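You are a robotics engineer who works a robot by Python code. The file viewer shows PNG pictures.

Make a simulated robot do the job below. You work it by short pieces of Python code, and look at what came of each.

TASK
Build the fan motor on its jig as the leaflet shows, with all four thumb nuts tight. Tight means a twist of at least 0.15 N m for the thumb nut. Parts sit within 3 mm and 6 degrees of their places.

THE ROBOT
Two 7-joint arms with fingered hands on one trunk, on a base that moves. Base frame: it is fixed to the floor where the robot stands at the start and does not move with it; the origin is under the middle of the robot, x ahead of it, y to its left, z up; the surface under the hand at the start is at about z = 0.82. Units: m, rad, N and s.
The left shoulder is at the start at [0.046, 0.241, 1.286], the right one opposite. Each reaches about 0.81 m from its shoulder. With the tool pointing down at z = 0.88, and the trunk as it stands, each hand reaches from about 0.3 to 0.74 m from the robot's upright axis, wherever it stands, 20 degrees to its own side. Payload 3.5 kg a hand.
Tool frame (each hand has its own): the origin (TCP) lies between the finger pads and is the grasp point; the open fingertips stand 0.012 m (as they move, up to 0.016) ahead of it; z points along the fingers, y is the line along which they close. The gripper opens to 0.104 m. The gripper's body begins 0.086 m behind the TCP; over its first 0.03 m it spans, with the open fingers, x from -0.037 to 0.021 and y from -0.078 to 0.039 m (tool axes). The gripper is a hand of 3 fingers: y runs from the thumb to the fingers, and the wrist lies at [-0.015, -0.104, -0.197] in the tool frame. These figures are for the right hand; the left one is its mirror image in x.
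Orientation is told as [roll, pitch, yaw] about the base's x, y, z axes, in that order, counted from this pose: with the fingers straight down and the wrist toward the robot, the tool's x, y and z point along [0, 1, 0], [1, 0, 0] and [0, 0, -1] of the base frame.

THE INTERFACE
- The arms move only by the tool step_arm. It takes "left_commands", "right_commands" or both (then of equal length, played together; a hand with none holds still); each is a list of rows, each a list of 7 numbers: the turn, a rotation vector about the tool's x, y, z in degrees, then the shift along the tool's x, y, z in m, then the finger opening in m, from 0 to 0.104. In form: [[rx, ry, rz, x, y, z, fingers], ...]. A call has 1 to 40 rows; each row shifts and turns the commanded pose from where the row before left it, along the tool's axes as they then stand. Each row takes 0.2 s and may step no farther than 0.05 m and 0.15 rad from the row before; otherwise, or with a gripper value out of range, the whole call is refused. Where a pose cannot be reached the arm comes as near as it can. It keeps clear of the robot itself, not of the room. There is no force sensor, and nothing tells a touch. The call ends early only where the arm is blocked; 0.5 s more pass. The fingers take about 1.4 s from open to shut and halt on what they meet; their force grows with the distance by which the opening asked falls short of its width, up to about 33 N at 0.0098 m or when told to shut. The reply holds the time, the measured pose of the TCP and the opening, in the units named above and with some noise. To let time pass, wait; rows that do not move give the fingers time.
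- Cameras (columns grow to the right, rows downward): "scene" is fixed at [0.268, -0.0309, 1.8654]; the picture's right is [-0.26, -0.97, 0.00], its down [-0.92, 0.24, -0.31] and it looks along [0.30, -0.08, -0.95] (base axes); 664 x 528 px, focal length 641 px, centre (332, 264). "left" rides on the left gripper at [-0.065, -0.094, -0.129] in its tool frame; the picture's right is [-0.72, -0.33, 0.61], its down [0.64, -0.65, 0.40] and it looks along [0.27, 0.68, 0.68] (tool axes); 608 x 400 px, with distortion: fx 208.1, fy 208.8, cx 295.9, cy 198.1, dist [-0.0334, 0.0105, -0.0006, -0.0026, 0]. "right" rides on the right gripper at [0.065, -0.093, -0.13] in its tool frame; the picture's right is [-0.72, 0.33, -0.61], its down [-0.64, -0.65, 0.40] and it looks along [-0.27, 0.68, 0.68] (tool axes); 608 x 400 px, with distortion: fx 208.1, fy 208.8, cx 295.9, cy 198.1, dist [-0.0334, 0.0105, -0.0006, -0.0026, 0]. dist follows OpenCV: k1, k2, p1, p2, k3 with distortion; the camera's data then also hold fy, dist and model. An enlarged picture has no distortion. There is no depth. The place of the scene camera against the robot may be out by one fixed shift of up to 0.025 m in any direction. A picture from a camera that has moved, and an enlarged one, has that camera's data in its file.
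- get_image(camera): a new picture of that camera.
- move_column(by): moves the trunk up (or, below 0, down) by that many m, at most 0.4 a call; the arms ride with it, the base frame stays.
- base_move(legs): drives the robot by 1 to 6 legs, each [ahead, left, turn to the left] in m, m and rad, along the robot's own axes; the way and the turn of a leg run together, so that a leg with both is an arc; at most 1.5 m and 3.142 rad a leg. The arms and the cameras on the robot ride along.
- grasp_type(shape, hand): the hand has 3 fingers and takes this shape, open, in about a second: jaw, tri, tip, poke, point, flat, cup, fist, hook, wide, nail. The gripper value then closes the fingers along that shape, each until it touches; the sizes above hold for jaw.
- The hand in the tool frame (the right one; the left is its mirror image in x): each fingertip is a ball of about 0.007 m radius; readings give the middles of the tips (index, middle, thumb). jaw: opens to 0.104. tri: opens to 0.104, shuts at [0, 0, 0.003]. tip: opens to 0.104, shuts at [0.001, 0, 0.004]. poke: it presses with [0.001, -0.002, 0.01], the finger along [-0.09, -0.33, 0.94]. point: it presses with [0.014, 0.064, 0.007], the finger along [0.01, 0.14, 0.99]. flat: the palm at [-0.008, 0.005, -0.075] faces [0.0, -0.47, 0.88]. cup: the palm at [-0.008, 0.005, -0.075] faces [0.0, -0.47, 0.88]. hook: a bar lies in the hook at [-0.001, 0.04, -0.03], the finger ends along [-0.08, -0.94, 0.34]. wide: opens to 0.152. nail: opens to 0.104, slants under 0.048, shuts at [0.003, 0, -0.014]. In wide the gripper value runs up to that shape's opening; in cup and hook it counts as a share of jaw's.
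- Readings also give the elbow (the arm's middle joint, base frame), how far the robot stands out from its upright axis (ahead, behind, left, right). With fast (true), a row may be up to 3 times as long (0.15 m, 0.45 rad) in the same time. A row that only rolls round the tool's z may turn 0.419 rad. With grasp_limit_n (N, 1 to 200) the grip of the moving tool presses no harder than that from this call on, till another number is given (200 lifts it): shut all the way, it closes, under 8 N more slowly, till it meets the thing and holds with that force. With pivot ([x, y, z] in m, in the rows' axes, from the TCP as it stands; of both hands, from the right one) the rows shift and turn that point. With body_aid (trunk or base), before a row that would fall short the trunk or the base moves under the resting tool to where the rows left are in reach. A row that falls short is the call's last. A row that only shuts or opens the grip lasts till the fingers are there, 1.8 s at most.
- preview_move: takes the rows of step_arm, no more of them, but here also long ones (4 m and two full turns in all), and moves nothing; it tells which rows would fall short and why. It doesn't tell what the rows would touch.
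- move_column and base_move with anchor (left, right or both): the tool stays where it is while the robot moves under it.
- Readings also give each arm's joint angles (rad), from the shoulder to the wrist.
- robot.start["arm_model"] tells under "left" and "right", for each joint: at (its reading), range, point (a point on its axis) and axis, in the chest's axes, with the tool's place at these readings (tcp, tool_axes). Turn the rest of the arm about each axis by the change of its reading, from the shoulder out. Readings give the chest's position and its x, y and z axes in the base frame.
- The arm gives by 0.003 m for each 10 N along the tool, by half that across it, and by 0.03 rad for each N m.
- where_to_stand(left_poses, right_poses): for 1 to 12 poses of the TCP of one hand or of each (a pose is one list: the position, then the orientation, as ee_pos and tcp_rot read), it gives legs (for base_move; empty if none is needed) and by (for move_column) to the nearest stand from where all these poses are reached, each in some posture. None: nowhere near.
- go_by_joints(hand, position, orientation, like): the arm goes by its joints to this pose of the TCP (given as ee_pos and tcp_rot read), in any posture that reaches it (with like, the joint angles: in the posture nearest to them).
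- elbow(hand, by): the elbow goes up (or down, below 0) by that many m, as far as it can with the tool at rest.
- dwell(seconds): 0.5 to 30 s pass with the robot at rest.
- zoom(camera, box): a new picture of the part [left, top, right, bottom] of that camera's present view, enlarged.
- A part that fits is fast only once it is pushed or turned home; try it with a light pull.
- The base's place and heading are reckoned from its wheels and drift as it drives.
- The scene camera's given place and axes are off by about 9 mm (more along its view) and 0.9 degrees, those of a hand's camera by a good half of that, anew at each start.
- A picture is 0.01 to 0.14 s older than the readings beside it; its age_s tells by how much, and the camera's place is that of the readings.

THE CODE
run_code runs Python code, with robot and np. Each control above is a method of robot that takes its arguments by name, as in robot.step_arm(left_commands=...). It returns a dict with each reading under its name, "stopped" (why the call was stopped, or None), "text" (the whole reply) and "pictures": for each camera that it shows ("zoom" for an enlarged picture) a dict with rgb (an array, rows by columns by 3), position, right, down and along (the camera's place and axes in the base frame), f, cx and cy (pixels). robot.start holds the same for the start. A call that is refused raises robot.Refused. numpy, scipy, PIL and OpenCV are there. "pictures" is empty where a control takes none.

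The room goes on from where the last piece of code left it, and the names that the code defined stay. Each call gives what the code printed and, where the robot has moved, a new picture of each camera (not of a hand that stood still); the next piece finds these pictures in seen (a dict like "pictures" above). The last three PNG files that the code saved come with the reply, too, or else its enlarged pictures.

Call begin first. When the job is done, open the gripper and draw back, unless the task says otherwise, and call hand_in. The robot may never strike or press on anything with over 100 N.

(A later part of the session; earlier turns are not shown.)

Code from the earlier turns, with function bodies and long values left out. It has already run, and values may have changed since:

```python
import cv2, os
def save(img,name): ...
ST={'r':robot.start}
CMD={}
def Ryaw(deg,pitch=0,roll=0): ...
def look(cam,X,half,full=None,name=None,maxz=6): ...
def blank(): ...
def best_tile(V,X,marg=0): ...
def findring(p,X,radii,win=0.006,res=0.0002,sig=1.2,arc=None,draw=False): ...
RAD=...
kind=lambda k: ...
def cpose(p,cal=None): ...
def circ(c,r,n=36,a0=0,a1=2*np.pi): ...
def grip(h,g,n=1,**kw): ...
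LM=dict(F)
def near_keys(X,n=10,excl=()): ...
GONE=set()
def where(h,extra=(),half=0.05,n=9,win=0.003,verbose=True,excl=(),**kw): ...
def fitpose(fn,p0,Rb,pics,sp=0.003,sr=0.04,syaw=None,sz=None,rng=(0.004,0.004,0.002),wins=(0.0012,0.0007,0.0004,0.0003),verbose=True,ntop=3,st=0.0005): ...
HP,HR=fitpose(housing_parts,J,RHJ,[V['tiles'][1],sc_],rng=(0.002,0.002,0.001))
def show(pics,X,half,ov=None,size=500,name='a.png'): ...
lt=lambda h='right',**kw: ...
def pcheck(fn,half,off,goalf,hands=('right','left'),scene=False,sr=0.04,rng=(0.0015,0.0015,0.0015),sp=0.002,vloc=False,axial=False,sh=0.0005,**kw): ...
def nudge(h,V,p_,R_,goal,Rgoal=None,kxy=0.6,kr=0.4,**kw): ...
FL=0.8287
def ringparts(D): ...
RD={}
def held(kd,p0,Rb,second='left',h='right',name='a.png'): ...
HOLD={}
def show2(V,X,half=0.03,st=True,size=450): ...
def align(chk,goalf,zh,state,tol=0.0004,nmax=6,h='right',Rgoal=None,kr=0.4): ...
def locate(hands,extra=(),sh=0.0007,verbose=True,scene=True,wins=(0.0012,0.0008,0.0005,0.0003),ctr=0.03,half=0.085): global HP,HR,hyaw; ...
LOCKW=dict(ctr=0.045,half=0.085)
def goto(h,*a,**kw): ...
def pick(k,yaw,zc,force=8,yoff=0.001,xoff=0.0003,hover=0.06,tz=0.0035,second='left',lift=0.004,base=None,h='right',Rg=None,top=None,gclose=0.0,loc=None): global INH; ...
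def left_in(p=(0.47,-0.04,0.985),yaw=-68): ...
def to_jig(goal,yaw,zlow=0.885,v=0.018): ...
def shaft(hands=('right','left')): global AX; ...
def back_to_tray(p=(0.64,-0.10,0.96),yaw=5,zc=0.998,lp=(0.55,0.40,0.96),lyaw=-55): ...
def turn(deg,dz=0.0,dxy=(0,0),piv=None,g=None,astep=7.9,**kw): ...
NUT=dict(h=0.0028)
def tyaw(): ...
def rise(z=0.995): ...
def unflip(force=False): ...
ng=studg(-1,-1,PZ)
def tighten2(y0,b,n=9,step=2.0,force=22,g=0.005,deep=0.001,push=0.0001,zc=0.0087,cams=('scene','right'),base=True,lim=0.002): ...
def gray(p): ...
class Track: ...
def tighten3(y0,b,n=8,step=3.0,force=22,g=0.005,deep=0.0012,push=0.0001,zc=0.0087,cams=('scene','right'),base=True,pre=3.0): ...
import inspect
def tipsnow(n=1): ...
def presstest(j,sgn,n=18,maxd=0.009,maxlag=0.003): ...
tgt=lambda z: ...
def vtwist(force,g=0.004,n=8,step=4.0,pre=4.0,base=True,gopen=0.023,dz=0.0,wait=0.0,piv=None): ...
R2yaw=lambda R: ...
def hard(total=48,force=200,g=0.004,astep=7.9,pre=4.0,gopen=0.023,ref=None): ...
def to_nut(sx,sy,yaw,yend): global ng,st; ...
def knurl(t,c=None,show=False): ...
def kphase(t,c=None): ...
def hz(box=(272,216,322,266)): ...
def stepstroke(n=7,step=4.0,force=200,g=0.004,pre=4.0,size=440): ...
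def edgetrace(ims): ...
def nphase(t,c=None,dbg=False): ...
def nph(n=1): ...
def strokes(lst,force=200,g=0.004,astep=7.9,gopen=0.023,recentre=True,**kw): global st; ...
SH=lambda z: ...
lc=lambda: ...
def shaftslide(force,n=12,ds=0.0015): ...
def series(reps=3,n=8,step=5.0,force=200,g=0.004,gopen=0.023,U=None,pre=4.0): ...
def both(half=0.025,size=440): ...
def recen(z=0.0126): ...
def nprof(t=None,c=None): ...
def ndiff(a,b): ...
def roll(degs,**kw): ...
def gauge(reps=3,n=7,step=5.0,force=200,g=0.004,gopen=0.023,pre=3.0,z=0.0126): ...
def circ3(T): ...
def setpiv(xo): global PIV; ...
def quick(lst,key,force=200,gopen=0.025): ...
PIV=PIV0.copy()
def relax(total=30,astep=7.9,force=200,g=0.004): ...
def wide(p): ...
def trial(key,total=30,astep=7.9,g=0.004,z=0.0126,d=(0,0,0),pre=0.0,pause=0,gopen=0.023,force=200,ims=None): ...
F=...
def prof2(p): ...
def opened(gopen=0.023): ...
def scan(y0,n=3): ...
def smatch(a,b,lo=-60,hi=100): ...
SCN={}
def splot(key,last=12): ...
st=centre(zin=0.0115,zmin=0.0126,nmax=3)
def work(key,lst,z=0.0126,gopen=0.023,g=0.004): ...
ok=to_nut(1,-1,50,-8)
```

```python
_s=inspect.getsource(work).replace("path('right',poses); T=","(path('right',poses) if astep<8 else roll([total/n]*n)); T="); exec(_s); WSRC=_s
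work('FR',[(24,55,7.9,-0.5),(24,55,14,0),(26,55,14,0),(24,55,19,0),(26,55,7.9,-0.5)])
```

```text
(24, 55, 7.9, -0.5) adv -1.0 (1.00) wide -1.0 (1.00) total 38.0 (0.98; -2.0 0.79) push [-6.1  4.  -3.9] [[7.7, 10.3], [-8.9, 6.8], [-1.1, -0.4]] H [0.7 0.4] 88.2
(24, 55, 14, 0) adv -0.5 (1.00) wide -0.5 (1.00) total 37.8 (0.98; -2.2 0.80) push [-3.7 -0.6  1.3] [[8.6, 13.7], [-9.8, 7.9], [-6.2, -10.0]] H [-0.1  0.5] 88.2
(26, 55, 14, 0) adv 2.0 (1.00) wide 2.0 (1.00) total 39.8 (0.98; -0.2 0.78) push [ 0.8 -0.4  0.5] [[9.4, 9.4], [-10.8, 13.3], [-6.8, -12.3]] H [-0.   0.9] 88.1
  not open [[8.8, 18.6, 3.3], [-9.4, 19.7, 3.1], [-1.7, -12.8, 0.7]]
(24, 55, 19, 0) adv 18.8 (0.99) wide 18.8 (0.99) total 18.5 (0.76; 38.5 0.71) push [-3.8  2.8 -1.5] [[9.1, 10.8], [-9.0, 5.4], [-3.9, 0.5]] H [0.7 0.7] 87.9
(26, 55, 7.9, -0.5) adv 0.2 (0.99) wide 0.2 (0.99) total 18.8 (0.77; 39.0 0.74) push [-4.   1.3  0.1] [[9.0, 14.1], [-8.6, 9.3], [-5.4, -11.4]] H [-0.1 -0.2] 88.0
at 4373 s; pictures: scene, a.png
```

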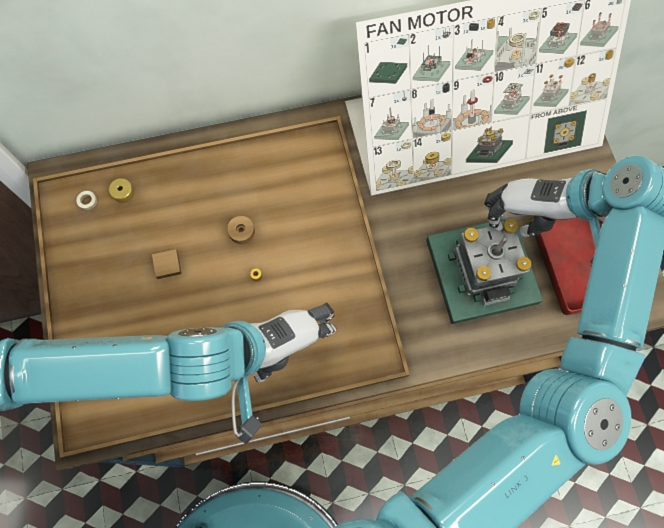

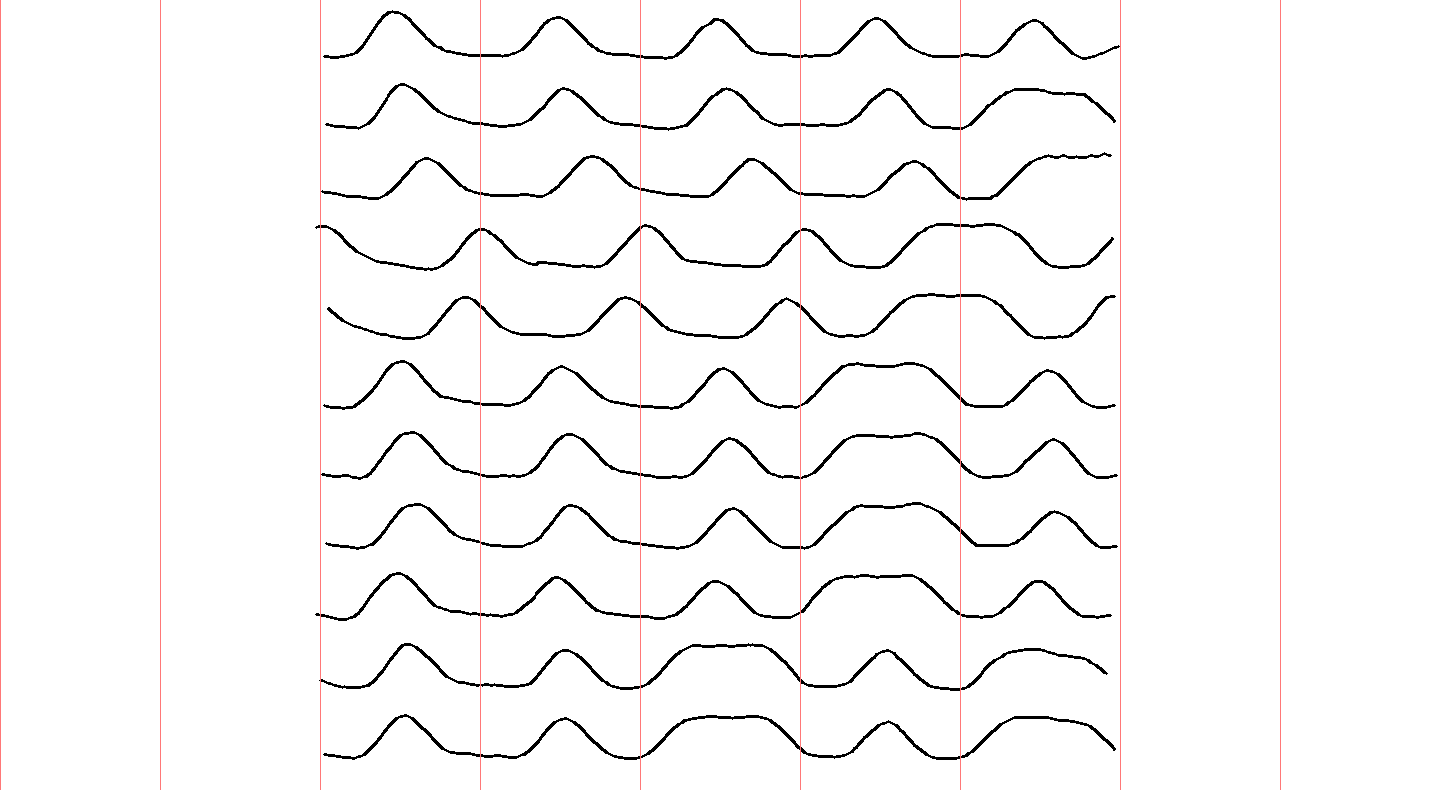

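```python
if to_nut(1,1,0,-60):
    work('FL',[(24,55,14,0),(26,55,14,0),(24,55,19,0),(22,55,14,0)])
```

```text
every row is in reach
right fingertips at the last pose, as now bent (base frame): [[0.584, -0.328, 0.93], [0.569, -0.337, 0.93], [0.557, -0.298, 0.931]] [0.588, 1.855, -0.429, 1.752, 1.765, -0.859, 0.099]
  servo err [ 0.1 -0.1  1.2] rot 0.43
  servo err [ 0.1 -0.2 -0.3] rot 0.38
  h -0.12 xy [-0.3 -0.3] tilt [-0.1 -0.1] hand err [-0.2 -0.3 -0.4] sc 2.16 H [0.6 0.8] 88.1 t 4383.1
  not open [[10.1, 14.7, 3.5], [-8.2, 19.1, 3.8], [-4.1, -18.2, 2.0]]
(24, 55, 14, 0) adv 1.0 (0.94) wide 1.0 (0.94) total 11.5 (0.98; -28.8 0.94) push [ 2.9  0.4 -0.6] [[10.8, 7.8], [-9.1, 15.8], [-4.3, -11.5]] H [0.5 0.8] 88.1
(26, 55, 14, 0) adv -0.2 (0.99) wide -0.2 (0.99) total 11.2 (0.98; -29.0 0.93) push [-1.5  2.   0.9] [[10.5, 12.6], [-8.8, 9.7], [-5.6, -11.5]] H [0.3 0.2] 87.5
(24, 55, 19, 0) adv 1.0 (0.99) wide 1.0 (0.99) total 12.5 (0.98; -28.0 0.94) push [ 2.6  1.1 -1.6] [[8.9, 8.9], [-11.4, 15.7], [-5.8, -11.8]] H [0.2 0.4] 87.0
(22, 55, 14, 0) adv 0.2 (0.99) wide 0.2 (0.99) total 12.8 (0.98; -28.0 0.94) push [-1.6  1.2 -1.3] [[9.3, 12.8], [-9.3, 10.3], [-6.0, -11.7]] H [0.1 0.4] 86.9
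at 4418 s; pictures: scene, right, a.png
```

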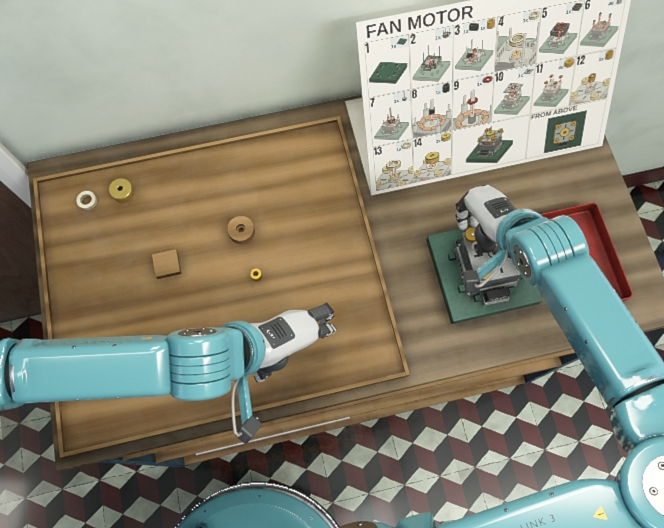

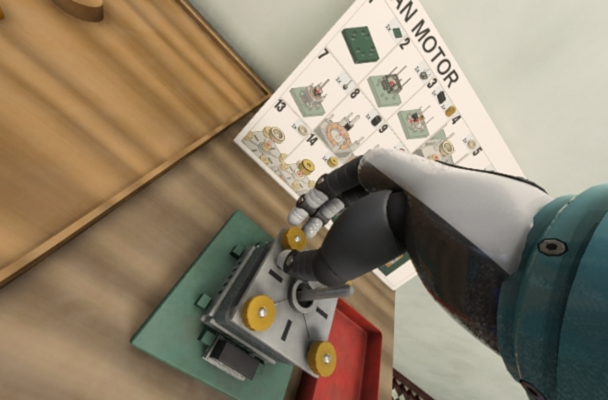

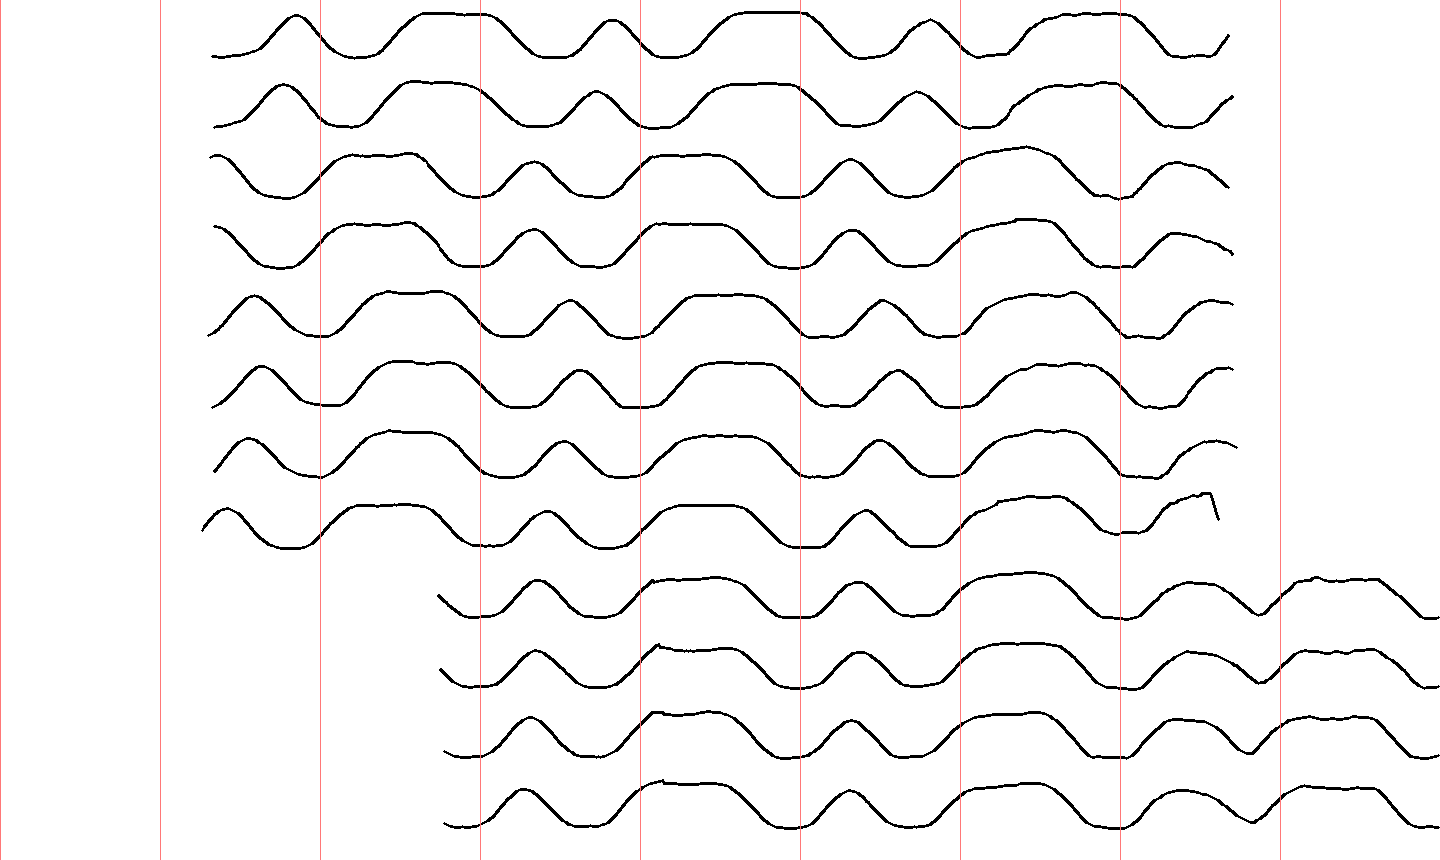

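```python
def rescan(key,sx,sy,y0,tot=55):
    if to_nut(sx,sy,y0,y0-tot-2):
        y=tyaw(); turn(-tot,piv=PIV); S=scan(y); print(key,'change %.1f (%.2f; %.1f %.2f)'%smatch(SCN[key][-1],S),'h %.2f'%(NUT['h']*1000)); SCN[key].append(S)
rescan('NL',-1,1,63); rescan('NR',-1,-1,-3); rescan('FR',1,-1,50); rise(1.02); blank()
```

```text
every row is in reach
right fingertips at the last pose, as now bent (base frame): [[0.523, -0.302, 0.93], [0.525, -0.32, 0.931], [0.486, -0.316, 0.932]] [0.85, 1.578, -0.433, 1.356, 2.149, -1.597, -1.234]
  servo err [ 1.4 -0.7  0.9] rot 0.45
  servo err [ 0.2 -0.4  0.2] rot 0.18
  h 0.17 xy [ 0.  -0.1] tilt [-0.2  0.2] hand err [ 0.6 -0.2 -0.1] sc 2.08 H [0.2 0.2] 87.5 t 4430.2
NL change 0.0 (0.97; -40.2 0.75) h 0.17
every row is in reach
right fingertips at the last pose, as now bent (base frame): [[0.521, -0.386, 0.929], [0.505, -0.394, 0.929], [0.492, -0.357, 0.93]] [0.618, 2.143, -0.784, 1.73, 2.265, -0.613, -0.323]
  servo err [-0.1  0.4 -1.8] rot 0.09
  servo err [-0.2  0.3 -0.3] rot 0.15
  h -0.07 xy [ 0.3 -0.5] tilt [-0.  0.] hand err [-0.4  0.1  0.2] sc 2.35 H [0.2 0.3] 87.2 t 4445.1
NR change -0.5 (0.99; 39.5 0.99) h -0.07
every row is in reach
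right fingertips at the last pose, as now bent (base frame): [[0.584, -0.371, 0.931], [0.581, -0.389, 0.931], [0.544, -0.376, 0.932]] [1.365, 1.246, -0.552, 0.841, 1.682, -1.787, -1.241]
  servo err [-0.4 -0.4  1.6] rot 0.20
  servo err [-0.2  1.   0.6] rot 0.13
  servo err [ 0.7 -0.4 -0.7] rot 0.13
  h -0.11 xy [0.1 0. ] tilt [-0.  -0.2] hand err [-0.4  0.4 -0.5] sc 2.11 H [0.2 0.3] 87.1 t 4459.3
FR change 0.0 (0.99; 40.2 0.78) h -0.11
at 4465 s; pictures: scene, right, a.png
```

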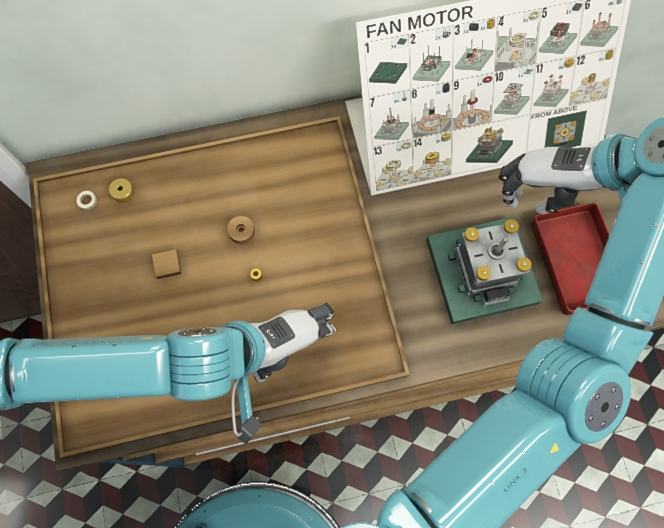

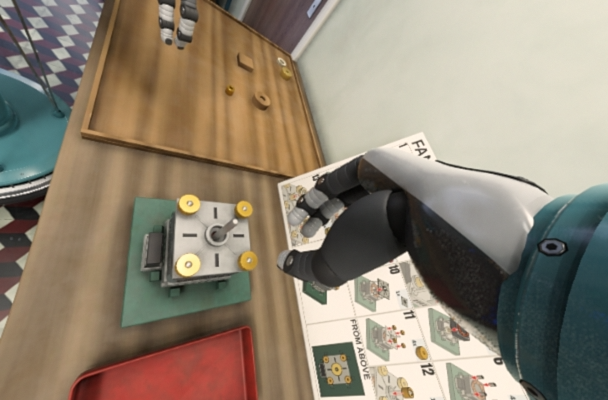

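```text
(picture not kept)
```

```python
goto('right',[0.55,-0.25,1.03],Ryaw(0),verbose=False); goto('right',[0.50,-0.25,1.03],Ryaw(0),verbose=False)
ims=[]
for box in [(566,40,626,100),(368,140,428,200),(405,132,465,192),(455,112,515,172)]:
    ims.append(cv2.resize(robot.zoom(camera='scene',box=list(box))['pictures']['zoom']['rgb'],(480,480),interpolation=cv2.INTER_CUBIC))
save(np.hstack(ims),'a.png')
print(RD, {k:np.round(v,4).tolist() for k,v in F.items() if k in ('bushB','felt2','hub','stand')} if isinstance(F,dict) else F, ST['r']['right_joint angles'])
```

```text
{'bush': array([0.0153, 0.0088, 0.0089, 0.0043, 0.0088, 0.0088, 0.    ]), 'felt': array([0.0085, 0.0159, 0.0161, 0.0095, 0.0158, 0.0155, 0.    ]), 'sp': array([0.0214, 0.0059, 0.0061, 0.0027, 0.006 , 0.0059, 0.    ]), 'sleeve': array([0.0153, 0.0072, 0.0078, 0.0041, 0.0072, 0.0071, 0.    ]), 'red': array([0.0032, 0.0099, 0.0101, 0.0041, 0.0099, 0.0097, 0.    ]), 'nut': array([0.0127, 0.0101, 0.0104, 0.0026, 0.0104, 0.01  , 0.004 ]), 'hub': array([0.0188, 0.019 , 0.0187, 0.0044, 0.019 , 0.019 , 0.    ])} 24 [1.009, 1.983, -0.703, 2.124, 1.684, -0.935, 0.339]
at 4468 s; pictures: scene, right, a.png
```

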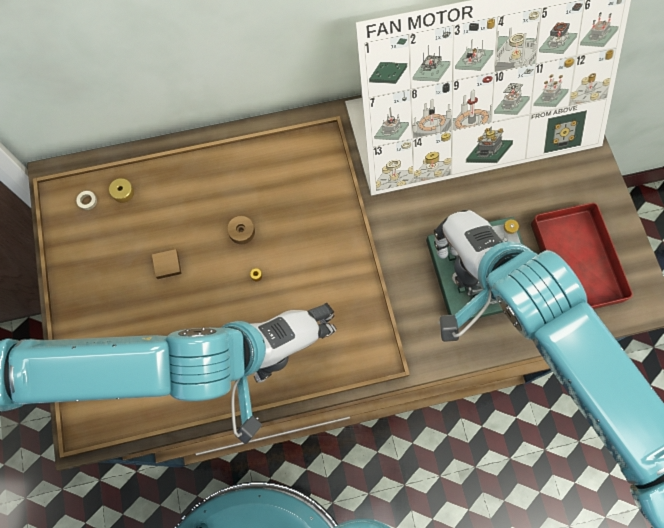

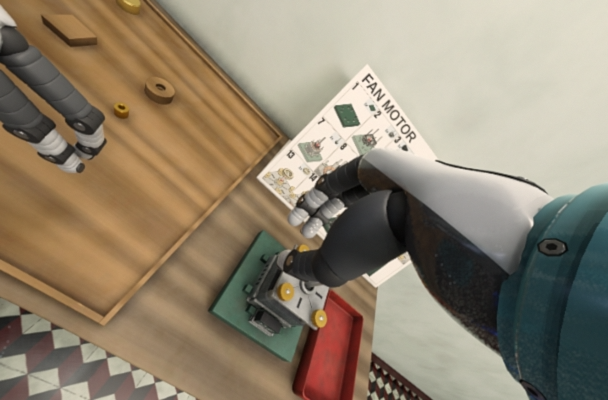

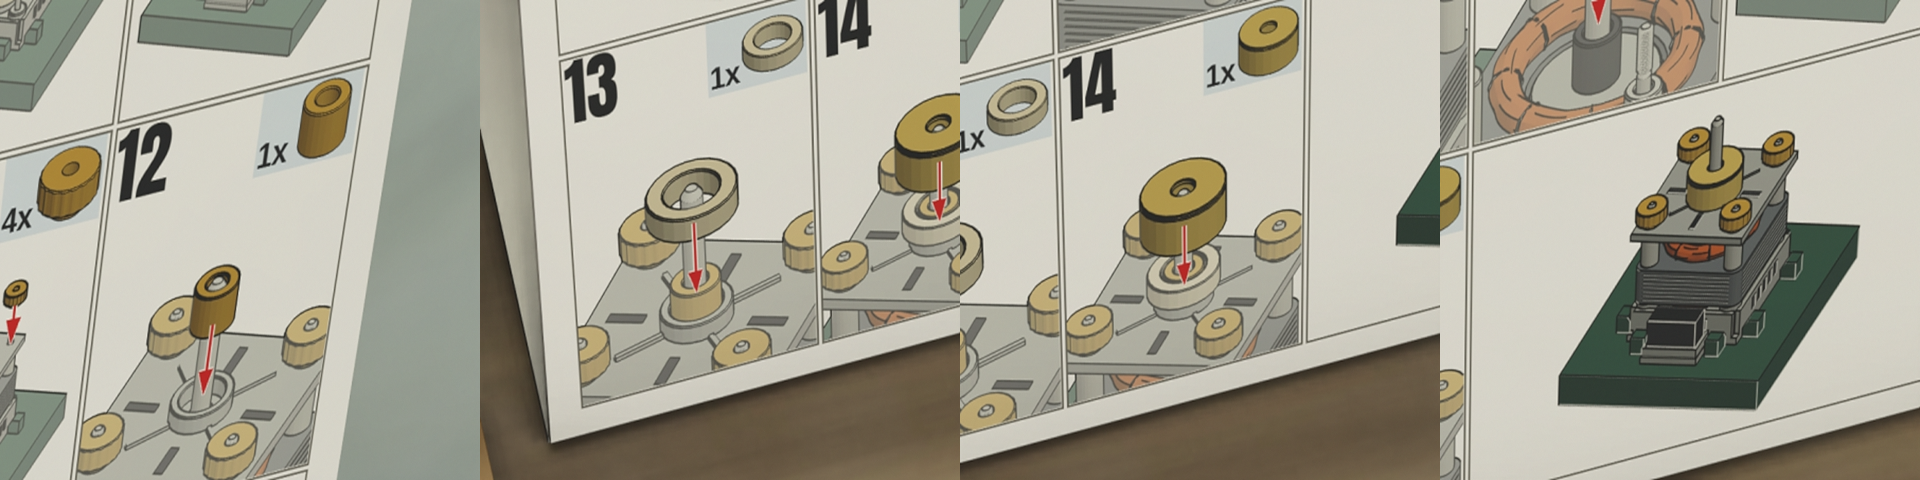

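```python
import types, gc
def names(co):
    s=set(co.co_names)
    for c in co.co_consts:
        if isinstance(c,types.CodeType): s|=names(c)
    return s
todo=['pick','held','to_jig','back_to_tray','left_in','left_out','release','seated','pcheck','nudge','align','descend','shaft','refind','lt','where','drive','reloc_parts','reloc_jig','unflip','show2','show','views','rotg','shape','servo','setinh','tcp_axial']; seen_=set(); data={}
while todo:
    n=todo.pop()
    if n in seen_ or n not in globals(): continue
    seen_.add(n); v=globals()[n]
    if isinstance(v,types.FunctionType):
        if v.__globals__ is globals():
            for m in names(v.__code__):
                todo.append(m)
                if m in globals() and not callable(globals()[m]) and not isinstance(globals()[m],types.ModuleType): data.setdefault(m,[]).append(n)
for m,u in data.items(): print(m,type(globals()[m]).__name__,getattr(globals()[m],'shape',''),u[:5])
cands=[o for o in gc.get_objects() if isinstance(o,dict) and 'bushB' in o]
print(len(cands),[(len(c),type(c['bushB']).__name__) for c in cands])
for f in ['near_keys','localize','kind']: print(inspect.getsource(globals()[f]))
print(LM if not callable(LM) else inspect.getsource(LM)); print(RAD)
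```

```text
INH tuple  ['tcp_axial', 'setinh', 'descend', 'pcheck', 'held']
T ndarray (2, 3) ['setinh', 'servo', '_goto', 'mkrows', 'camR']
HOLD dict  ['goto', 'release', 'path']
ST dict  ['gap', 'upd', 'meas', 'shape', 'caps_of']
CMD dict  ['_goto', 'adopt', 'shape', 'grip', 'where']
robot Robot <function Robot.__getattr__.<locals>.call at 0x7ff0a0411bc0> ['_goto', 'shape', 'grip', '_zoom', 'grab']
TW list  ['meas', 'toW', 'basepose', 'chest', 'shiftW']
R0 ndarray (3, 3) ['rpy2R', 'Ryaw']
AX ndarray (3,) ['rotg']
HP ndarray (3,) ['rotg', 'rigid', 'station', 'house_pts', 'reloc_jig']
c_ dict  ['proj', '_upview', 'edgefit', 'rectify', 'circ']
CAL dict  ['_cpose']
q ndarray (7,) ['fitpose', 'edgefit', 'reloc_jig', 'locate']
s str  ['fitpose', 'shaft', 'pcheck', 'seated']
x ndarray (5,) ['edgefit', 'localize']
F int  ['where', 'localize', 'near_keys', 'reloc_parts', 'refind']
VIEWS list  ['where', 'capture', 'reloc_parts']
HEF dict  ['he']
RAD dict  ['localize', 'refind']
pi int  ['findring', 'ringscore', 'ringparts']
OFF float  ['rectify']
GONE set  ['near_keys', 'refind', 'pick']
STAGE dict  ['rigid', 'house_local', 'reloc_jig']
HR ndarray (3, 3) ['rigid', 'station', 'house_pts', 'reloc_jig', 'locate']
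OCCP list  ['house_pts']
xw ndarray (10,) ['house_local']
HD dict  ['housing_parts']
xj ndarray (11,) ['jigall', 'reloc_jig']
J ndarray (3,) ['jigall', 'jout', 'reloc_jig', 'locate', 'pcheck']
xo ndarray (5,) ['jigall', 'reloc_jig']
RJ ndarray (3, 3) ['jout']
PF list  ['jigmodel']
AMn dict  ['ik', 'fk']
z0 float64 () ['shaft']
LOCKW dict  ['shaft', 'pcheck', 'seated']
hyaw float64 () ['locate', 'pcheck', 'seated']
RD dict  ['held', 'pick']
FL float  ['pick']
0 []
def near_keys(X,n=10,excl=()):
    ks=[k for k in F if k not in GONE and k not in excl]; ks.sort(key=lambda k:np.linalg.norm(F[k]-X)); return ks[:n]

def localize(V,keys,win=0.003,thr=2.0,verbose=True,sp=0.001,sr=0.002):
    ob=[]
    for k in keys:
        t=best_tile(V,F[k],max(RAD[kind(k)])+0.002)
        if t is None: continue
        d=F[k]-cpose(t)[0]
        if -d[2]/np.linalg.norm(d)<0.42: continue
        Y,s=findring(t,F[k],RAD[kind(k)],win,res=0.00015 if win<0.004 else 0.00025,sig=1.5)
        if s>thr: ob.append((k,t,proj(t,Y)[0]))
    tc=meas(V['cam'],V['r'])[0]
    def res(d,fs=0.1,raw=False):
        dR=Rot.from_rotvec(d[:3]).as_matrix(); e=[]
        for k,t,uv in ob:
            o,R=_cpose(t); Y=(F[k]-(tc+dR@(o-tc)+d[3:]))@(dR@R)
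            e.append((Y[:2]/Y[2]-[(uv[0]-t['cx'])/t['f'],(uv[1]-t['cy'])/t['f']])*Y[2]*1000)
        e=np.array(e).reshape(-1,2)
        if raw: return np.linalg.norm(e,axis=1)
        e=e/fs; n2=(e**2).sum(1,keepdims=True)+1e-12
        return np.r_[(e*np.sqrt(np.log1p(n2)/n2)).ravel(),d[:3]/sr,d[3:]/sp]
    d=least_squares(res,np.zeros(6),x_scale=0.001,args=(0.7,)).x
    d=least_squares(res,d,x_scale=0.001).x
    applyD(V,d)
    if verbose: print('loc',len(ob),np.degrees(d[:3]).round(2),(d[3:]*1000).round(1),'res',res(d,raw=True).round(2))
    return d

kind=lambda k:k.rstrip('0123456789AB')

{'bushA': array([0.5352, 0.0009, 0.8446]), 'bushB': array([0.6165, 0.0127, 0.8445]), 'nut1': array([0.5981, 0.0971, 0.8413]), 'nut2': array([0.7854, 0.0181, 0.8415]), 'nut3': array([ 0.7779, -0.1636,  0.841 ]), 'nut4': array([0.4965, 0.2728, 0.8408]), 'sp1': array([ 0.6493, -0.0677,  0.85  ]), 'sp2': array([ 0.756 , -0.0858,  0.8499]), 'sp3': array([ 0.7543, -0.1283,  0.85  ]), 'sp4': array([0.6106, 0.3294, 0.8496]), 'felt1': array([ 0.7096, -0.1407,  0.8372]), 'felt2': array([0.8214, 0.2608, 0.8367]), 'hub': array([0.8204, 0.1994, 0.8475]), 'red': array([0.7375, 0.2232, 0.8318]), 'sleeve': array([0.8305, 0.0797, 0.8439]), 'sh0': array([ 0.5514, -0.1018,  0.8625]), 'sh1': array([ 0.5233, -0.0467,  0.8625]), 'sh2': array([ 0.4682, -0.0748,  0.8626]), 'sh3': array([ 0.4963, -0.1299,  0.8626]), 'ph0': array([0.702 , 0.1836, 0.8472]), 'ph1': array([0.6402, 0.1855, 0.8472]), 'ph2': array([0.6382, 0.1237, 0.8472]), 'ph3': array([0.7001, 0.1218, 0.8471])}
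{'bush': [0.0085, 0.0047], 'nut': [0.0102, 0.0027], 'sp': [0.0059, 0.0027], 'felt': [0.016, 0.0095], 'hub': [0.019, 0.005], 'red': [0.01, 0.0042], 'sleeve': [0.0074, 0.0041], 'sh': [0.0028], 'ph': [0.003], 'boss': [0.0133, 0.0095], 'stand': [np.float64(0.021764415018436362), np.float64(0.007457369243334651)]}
at 4468 s; pictures: none, as the robot has not moved
```

```python
F={k:np.array(v,float).copy() for k,v in LM.items()}; F['stand']=np.array([0.6984,0.0195,0.8471])
for k in ('bushB','felt2','hub','stand'):
    t=look('scene',F[k],0.04); Y,s_=findring(t,F[k],RAD[kind(k)],0.006); print(k,((Y-F[k])*1000).round(1),round(s_,1))
goto('right',[0.545,-0.33,1.0],Ryaw(0),verbose=False)
shaft.z0=0.04; tip,p_,R_,pics=shaft()
def bossfit(hands=('right','left')):
    c=HP+[0,0,0.0827]; Vs=locate(list(hands),[(c,0.03)],verbose=False,sh=0.0002,**LOCKW); pics=[Vs[k]['tiles'][1] for k in hands]
    fb=lambda o:[circ([0,0,0],0.0123,24),circ([0,0,0],0.0097,24)]
    p_,R_=fitpose(fb,c,np.eye(3),pics,rng=(0.0015,0.0015,0.001),syaw=1e-4,sr=0.005,verbose=False); print('boss - HP',((p_-HP)*1000).round(2),'sc %.2f'%fitpose.s); return p_,pics
pb,pics=bossfit(); show(pics,pb,0.03,fitpose.ov,size=600)
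```

```text
bushB [0.2 0.3 0. ] 4.0
felt2 [0.  0.3 0. ] 4.2
hub [0.1 0.2 0. ] 3.0
stand [0.3 0.2 0. ] 3.0
shaft tip - HP [  0.25  -1.69 126.08] tilt [0.04 0.06] sc 1.90
boss - HP [ 0.03 -0.33 82.23] sc 2.26
at 4471 s; pictures: scene, right, a.png
```

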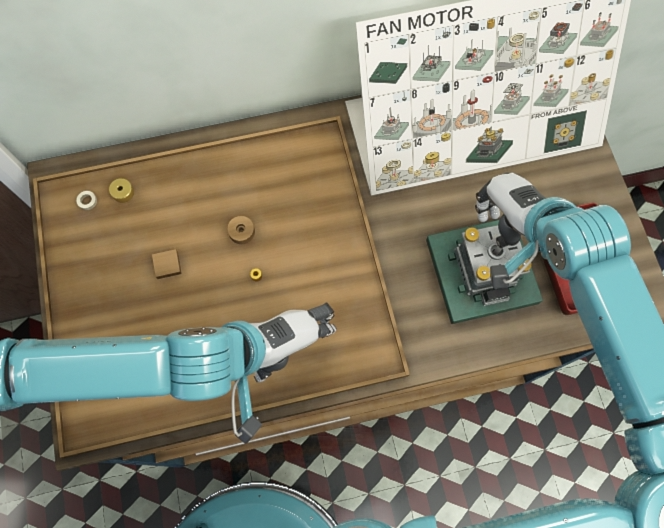

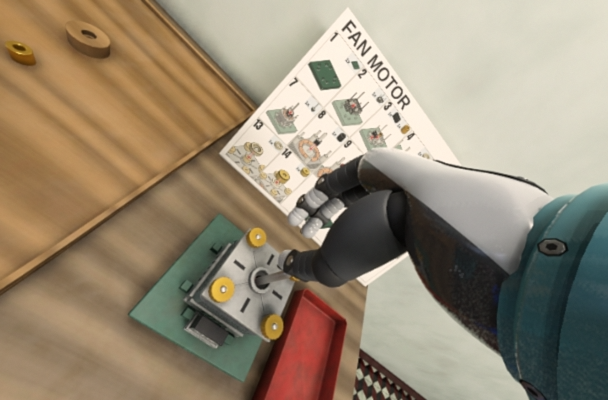

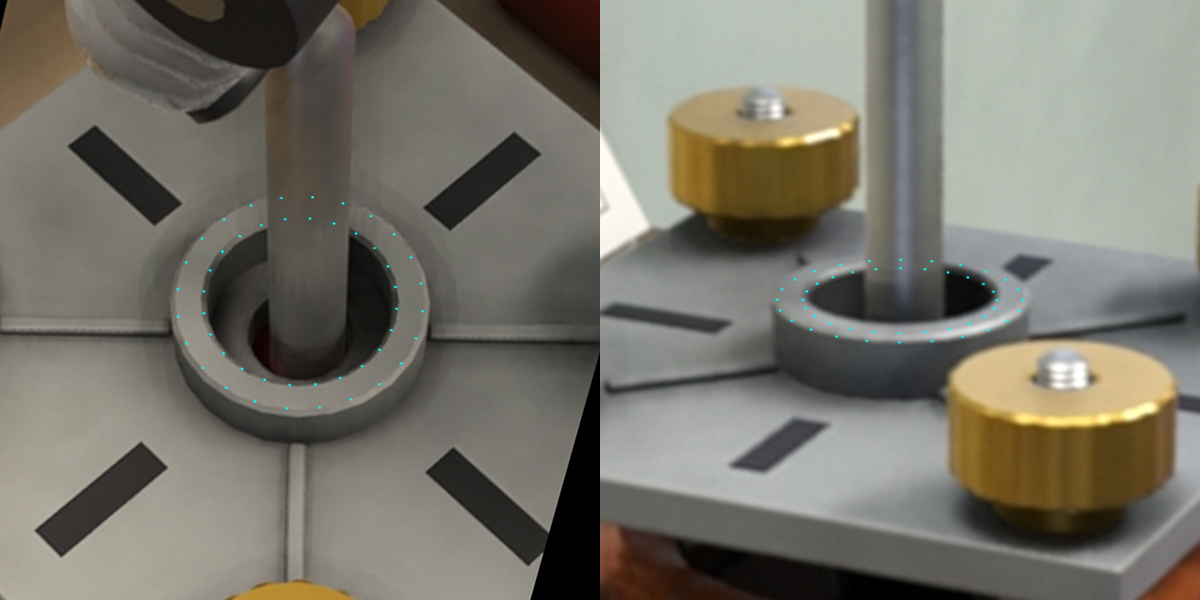

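```python
goto('right',[0.55,-0.385,1.0],Ryaw(0),verbose=False)
tip,p_,R_,pics=shaft(); show(pics,tip-[0,0,0.015],0.03,fitpose.ov,size=420,name='b.png'); TIP=tip-HP
pb,_=bossfit(); BOSS=pb-HP
back_to_tray(p=(0.62,-0.06,0.96),yaw=5); unflip(); print(ST['r']['right_joint angles'])
grip('right',0.026,3,grasp_limit_n=200)
st=pick('bushB',5,0.0098,force=9,gclose=0.003)
```

```text
shaft tip - HP [  0.08  -1.37 127.36] tilt [ 0.45 -0.26] sc 2.45
boss - HP [-0.05  0.05 82.32] sc 2.40
[1.121, 0.984, -0.696, 2.077, 0.948, -1.538, 0.733]
  servo err [ 0.9 -2.4 -1.4] rot 0.16
  servo err [-1.  -0.7 -0.5] rot 0.18
  servo err [-1.  -0.5 -0.4] rot 0.17
  servo err [ 2.5 -0.1 -0.2] rot 0.39
Traceback (most recent call last):
  File "code269", line 6, in <module>
    st=pick('bushB',5,0.0098,force=9,gclose=0.003)
  File "code104", line 12, in pick
    if np.abs(V['true'][0]-Pg-[0,0,up]).max()>0.0018: raise Exception('servo')
                                                      ^^^^^^^^^^^^^^^^^^^^^^^^
Exception: servo
at 4487 s; pictures: scene, right, left, b.png
```

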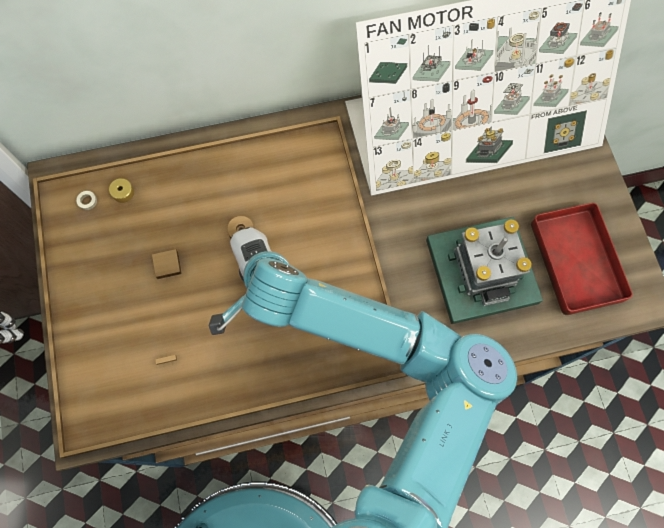

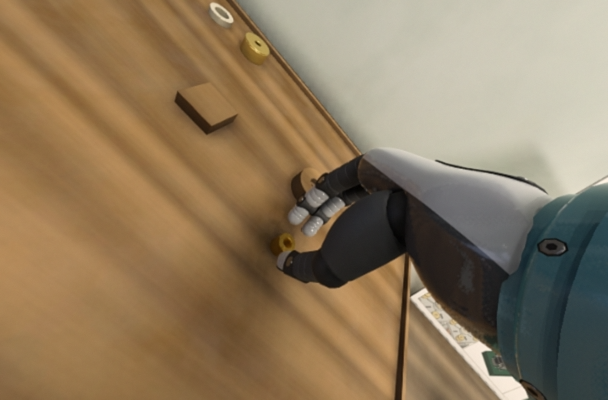

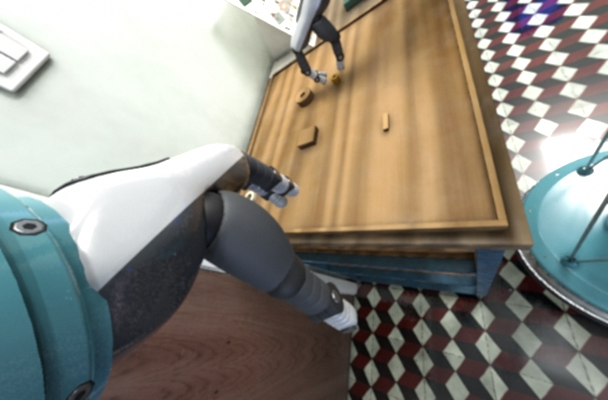

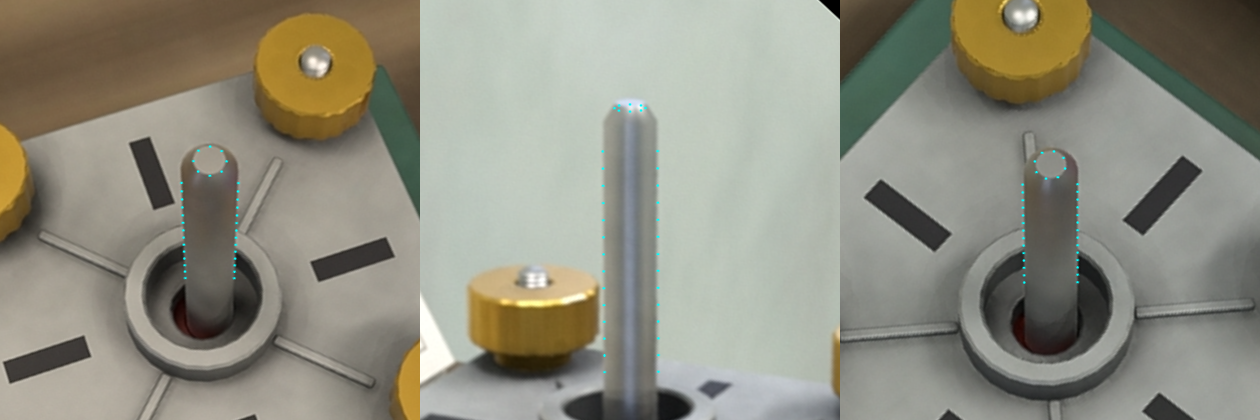

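```python
for i in range(2): V=where('right',verbose=True)
Bb=np.array([F['bushB'][0],F['bushB'][1],FL]); VL=where('left',[Bb+[0,0,0.015]],half=0.04,verbose=True)
pt,Rt=V['true']; T=np.array(ST['r']['right_fingertips'])@Rt.T+pt; print(((T-Bb)*1000).round(1))
V2=where('right',[Bb+[0,0,0.015]],half=0.04,verbose=False)
show([V2['tiles'][0],VL['tiles'][0]],Bb+[0,0,0.015],0.04,lambda u:np.vstack([T,circ(F['bushB'],0.0088,16)[0]]),size=560)
```

```text
loc 0 [0. 0. 0.] [0. 0. 0.] res []
right true [0.6179 0.0121 0.8584] true-cmd mm [ 2.4 -0.2 -0.1] deg [0.14 0.35 0.1 ]
loc 0 [0. 0. 0.] [0. 0. 0.] res []
right true [0.6179 0.0121 0.8584] true-cmd mm [ 2.4 -0.2 -0.1] deg [0.14 0.35 0.09]
loc 0 [0. 0. 0.] [0. 0. 0.] res []
left true [0.5491 0.3983 0.9607] true-cmd mm [-0.9 -1.7  0.7] deg [ 0.03  0.25 -0.08]
[[ 20.5  10.1  25.9]
 [ 21.8  -8.2  25.7]
 [-19.5  -3.8  26.5]]
at 4489 s; pictures: scene, a.png
```

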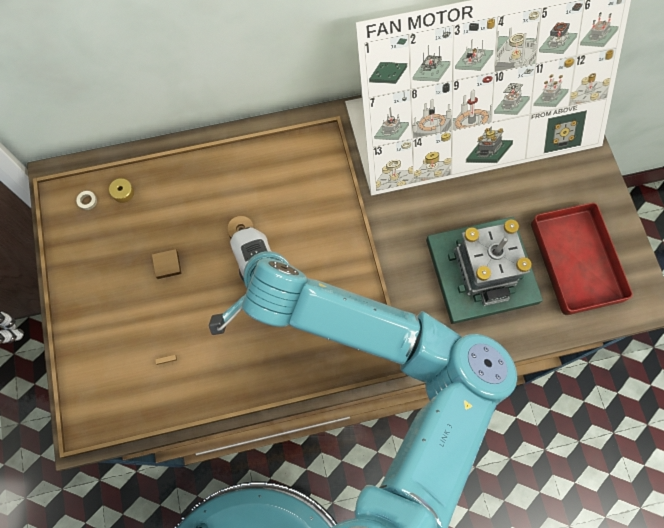

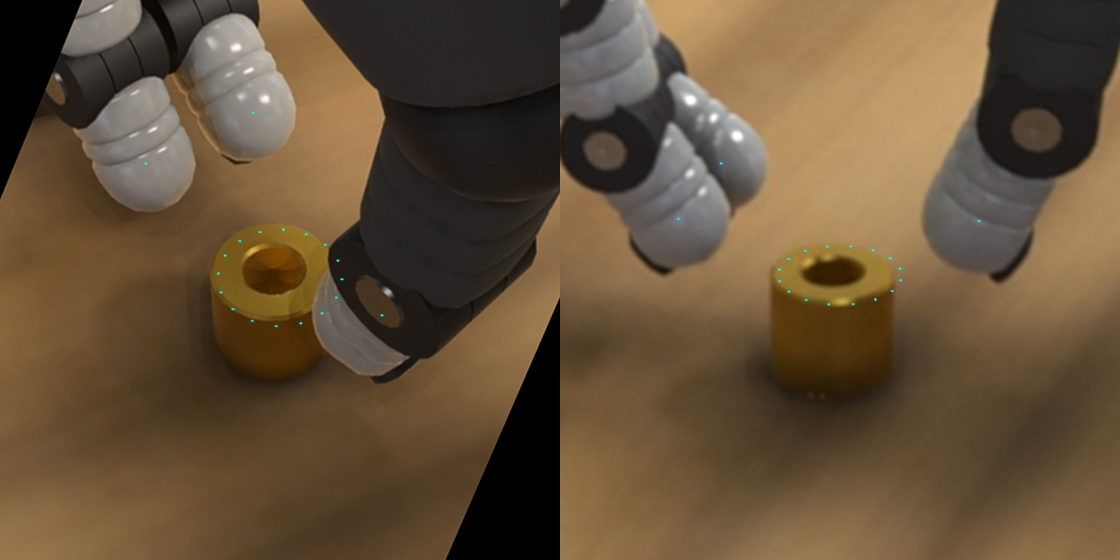

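```python
ks_=near_keys(CMD['right'][0],9); print(ks_,GONE)
for k in ks_:
    t=best_tile(V2,F[k],max(RAD[kind(k)])+0.002)
    if t is None: print(k,'no tile'); continue
    d=F[k]-cpose(t)[0]; Y,s_=findring(t,F[k],RAD[kind(k)],0.003,res=0.00015,sig=1.5); print(k,-d[2]/np.linalg.norm(d),(Y-F[k])*1000,s_)
```

```text
['bushB', 'stand', 'hub', 'felt2'] {'sh2', 'nut2', 'sp1', 'felt1', 'nut4', 'ph1', 'ph3', 'sh1', 'ph2', 'sh0', 'sleeve', 'red', 'ph0', 'sp4', 'sp2', 'nut1', 'nut3', 'sh3', 'sp3', 'bushA'}
bushB 0.7804512186614927 [1.8318 0.1175 0.    ] 1.9710265398025513
stand 0.6005559274455394 [1.8917 0.3415 0.    ] 1.3087111711502075
hub 0.3944603061478499 [2.1385 1.1761 0.    ] 2.2939653396606445
felt2 0.39065936767684944 [3.  2.1 0. ] 2.905620574951172
at 4489 s; pictures: none, as the robot has not moved
```

```python
_s=inspect.getsource(held).replace("V=where(h,[c],half=0.035,verbose=False)","V=where(h,[c],half=0.035,verbose=False,thr=1.2)"); exec(_s)
st=pick('bushB',5,0.0098,force=9,gclose=0.003,hover=0.025,loc=lt('right',thr=1.2,sp=0.002))
```

```text
servo err [ 1.1  0.3 -0.7] rot 0.41
  servo err [-0.6 -0.1  0.3] rot 0.15
  servo err [ 1.  -0.  -0.8] rot 0.26
  servo err [ 0.2  0.1 -0. ] rot 0.08
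grip 0.0107 [[0.0077, 0.0115, 0.0049], [-0.0094, 0.0117, 0.0033], [-0.0001, -0.0146, 0.0027]]
lifted 0.0107 [[0.0077, 0.0115, 0.0049], [-0.0094, 0.0117, 0.0033], [-0.0001, -0.0146, 0.0027]]
score 2.23 [(36, 46), (43, 51)]
held [-1.5  0.5  0.2] tilt [-0.5 -0.4] in hand [ 0.1  0.  13.2] grip 0.0107
at 4501 s; pictures: scene, right, a.png
```

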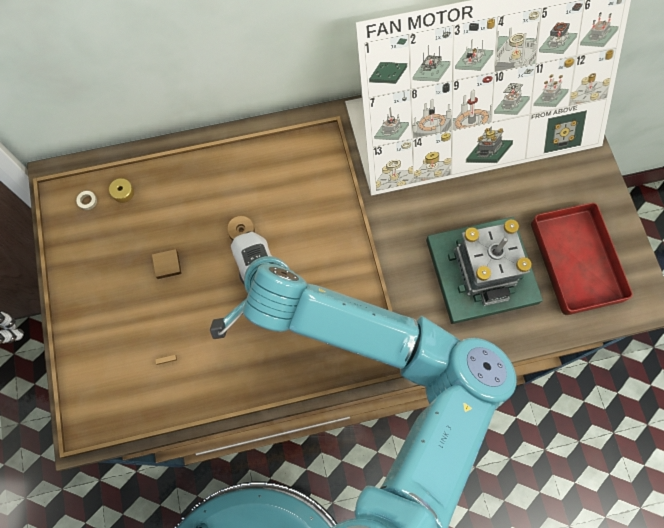

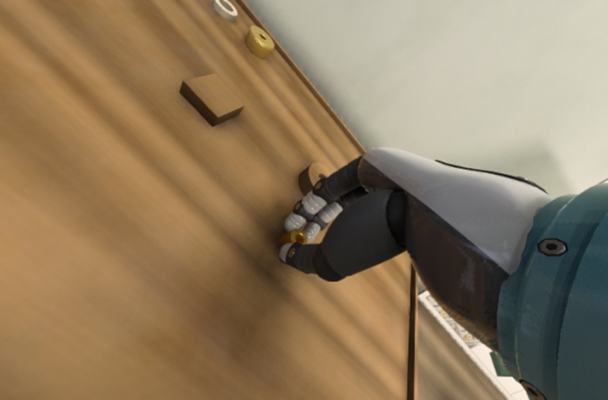

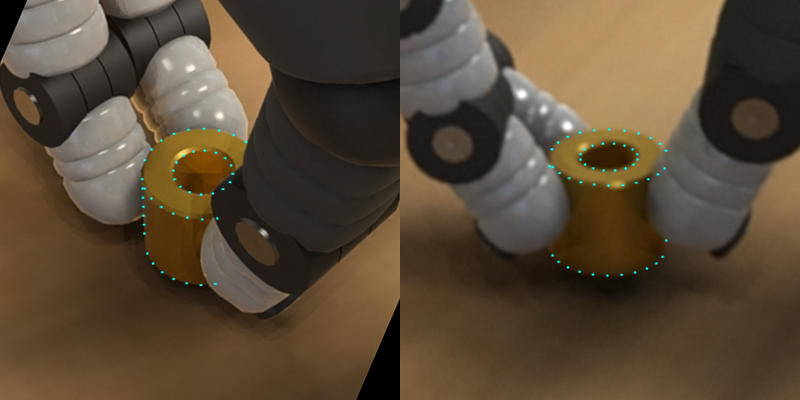

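```python
HOLD['right']=0.022; fn=ringparts(RD['bush'])
GOFF=np.array([TIP[0],TIP[1],0.0764]); bg=lambda: HP+GOFF
to_jig(bg()+[0,0,0.068],-1.5); left_in()
chk=lambda rng=(0.001,0.001,0.001): pcheck(fn,0.03,[0,0,0],bg,axial=True,rng=rng,sr=0.025,sh=0.0002)
st=chk((0.002,0.002,0.002))
nudge('right',*st,bg()+[0,0,0.058],kxy=0.8,kr=0.6,step=0.005); st=chk()
st=align(chk,bg,0.054,st,tol=0.0004,nmax=5)
show2(st[0],bg()+[0,0,0.055],0.03,st=False,size=560)
```

```text
part-goal [ 0.9   2.11 67.63] tilt [ 1.6 -0.6]  slip [0.5 0.8 0.7] sc 2.75 H [0.2 0.3] 87.1 t-c [0.1 1.6 0.3]
  part-goal [-1.04 -0.36 58.06] tilt [ 1.4 -1.9]  slip [-0.3 -0.3 -0.1] sc 2.79 H [0.2 0.3] 87.1 t-c [-0.8  1.   0.3]
  part-goal [ 0.97  0.19 53.18] tilt [ 0.8 -1.6]  slip [ 0.2 -0.1 -0.1] sc 2.88 H [0.2 0.3] 87.1 t-c [ 0.6  1.2 -0.6]
  part-goal [-0.5   0.25 54.66] tilt [ 0.6 -0.9]  slip [ 0.2 -0.2 -0.3] sc 2.85 H [0.2 0.3] 87.1 t-c [-0.   1.2 -0.2]
  part-goal [-0.44  0.18 53.5 ] tilt [ 0.6 -0.9]  slip [-0.   0.1  0.1] sc 2.87 H [0.1 0.3] 87.1 t-c [-0.4  1.2 -0.6]
  part-goal [-0.19  0.3  54.75] tilt [-0.3  0.7]  slip [ 0.3 -0.  -0.3] sc 2.77 H [0.2 0.3] 87.1 t-c [-0.3  1.2 -0.2]
at 4518 s; pictures: scene, right, left, a.png
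```

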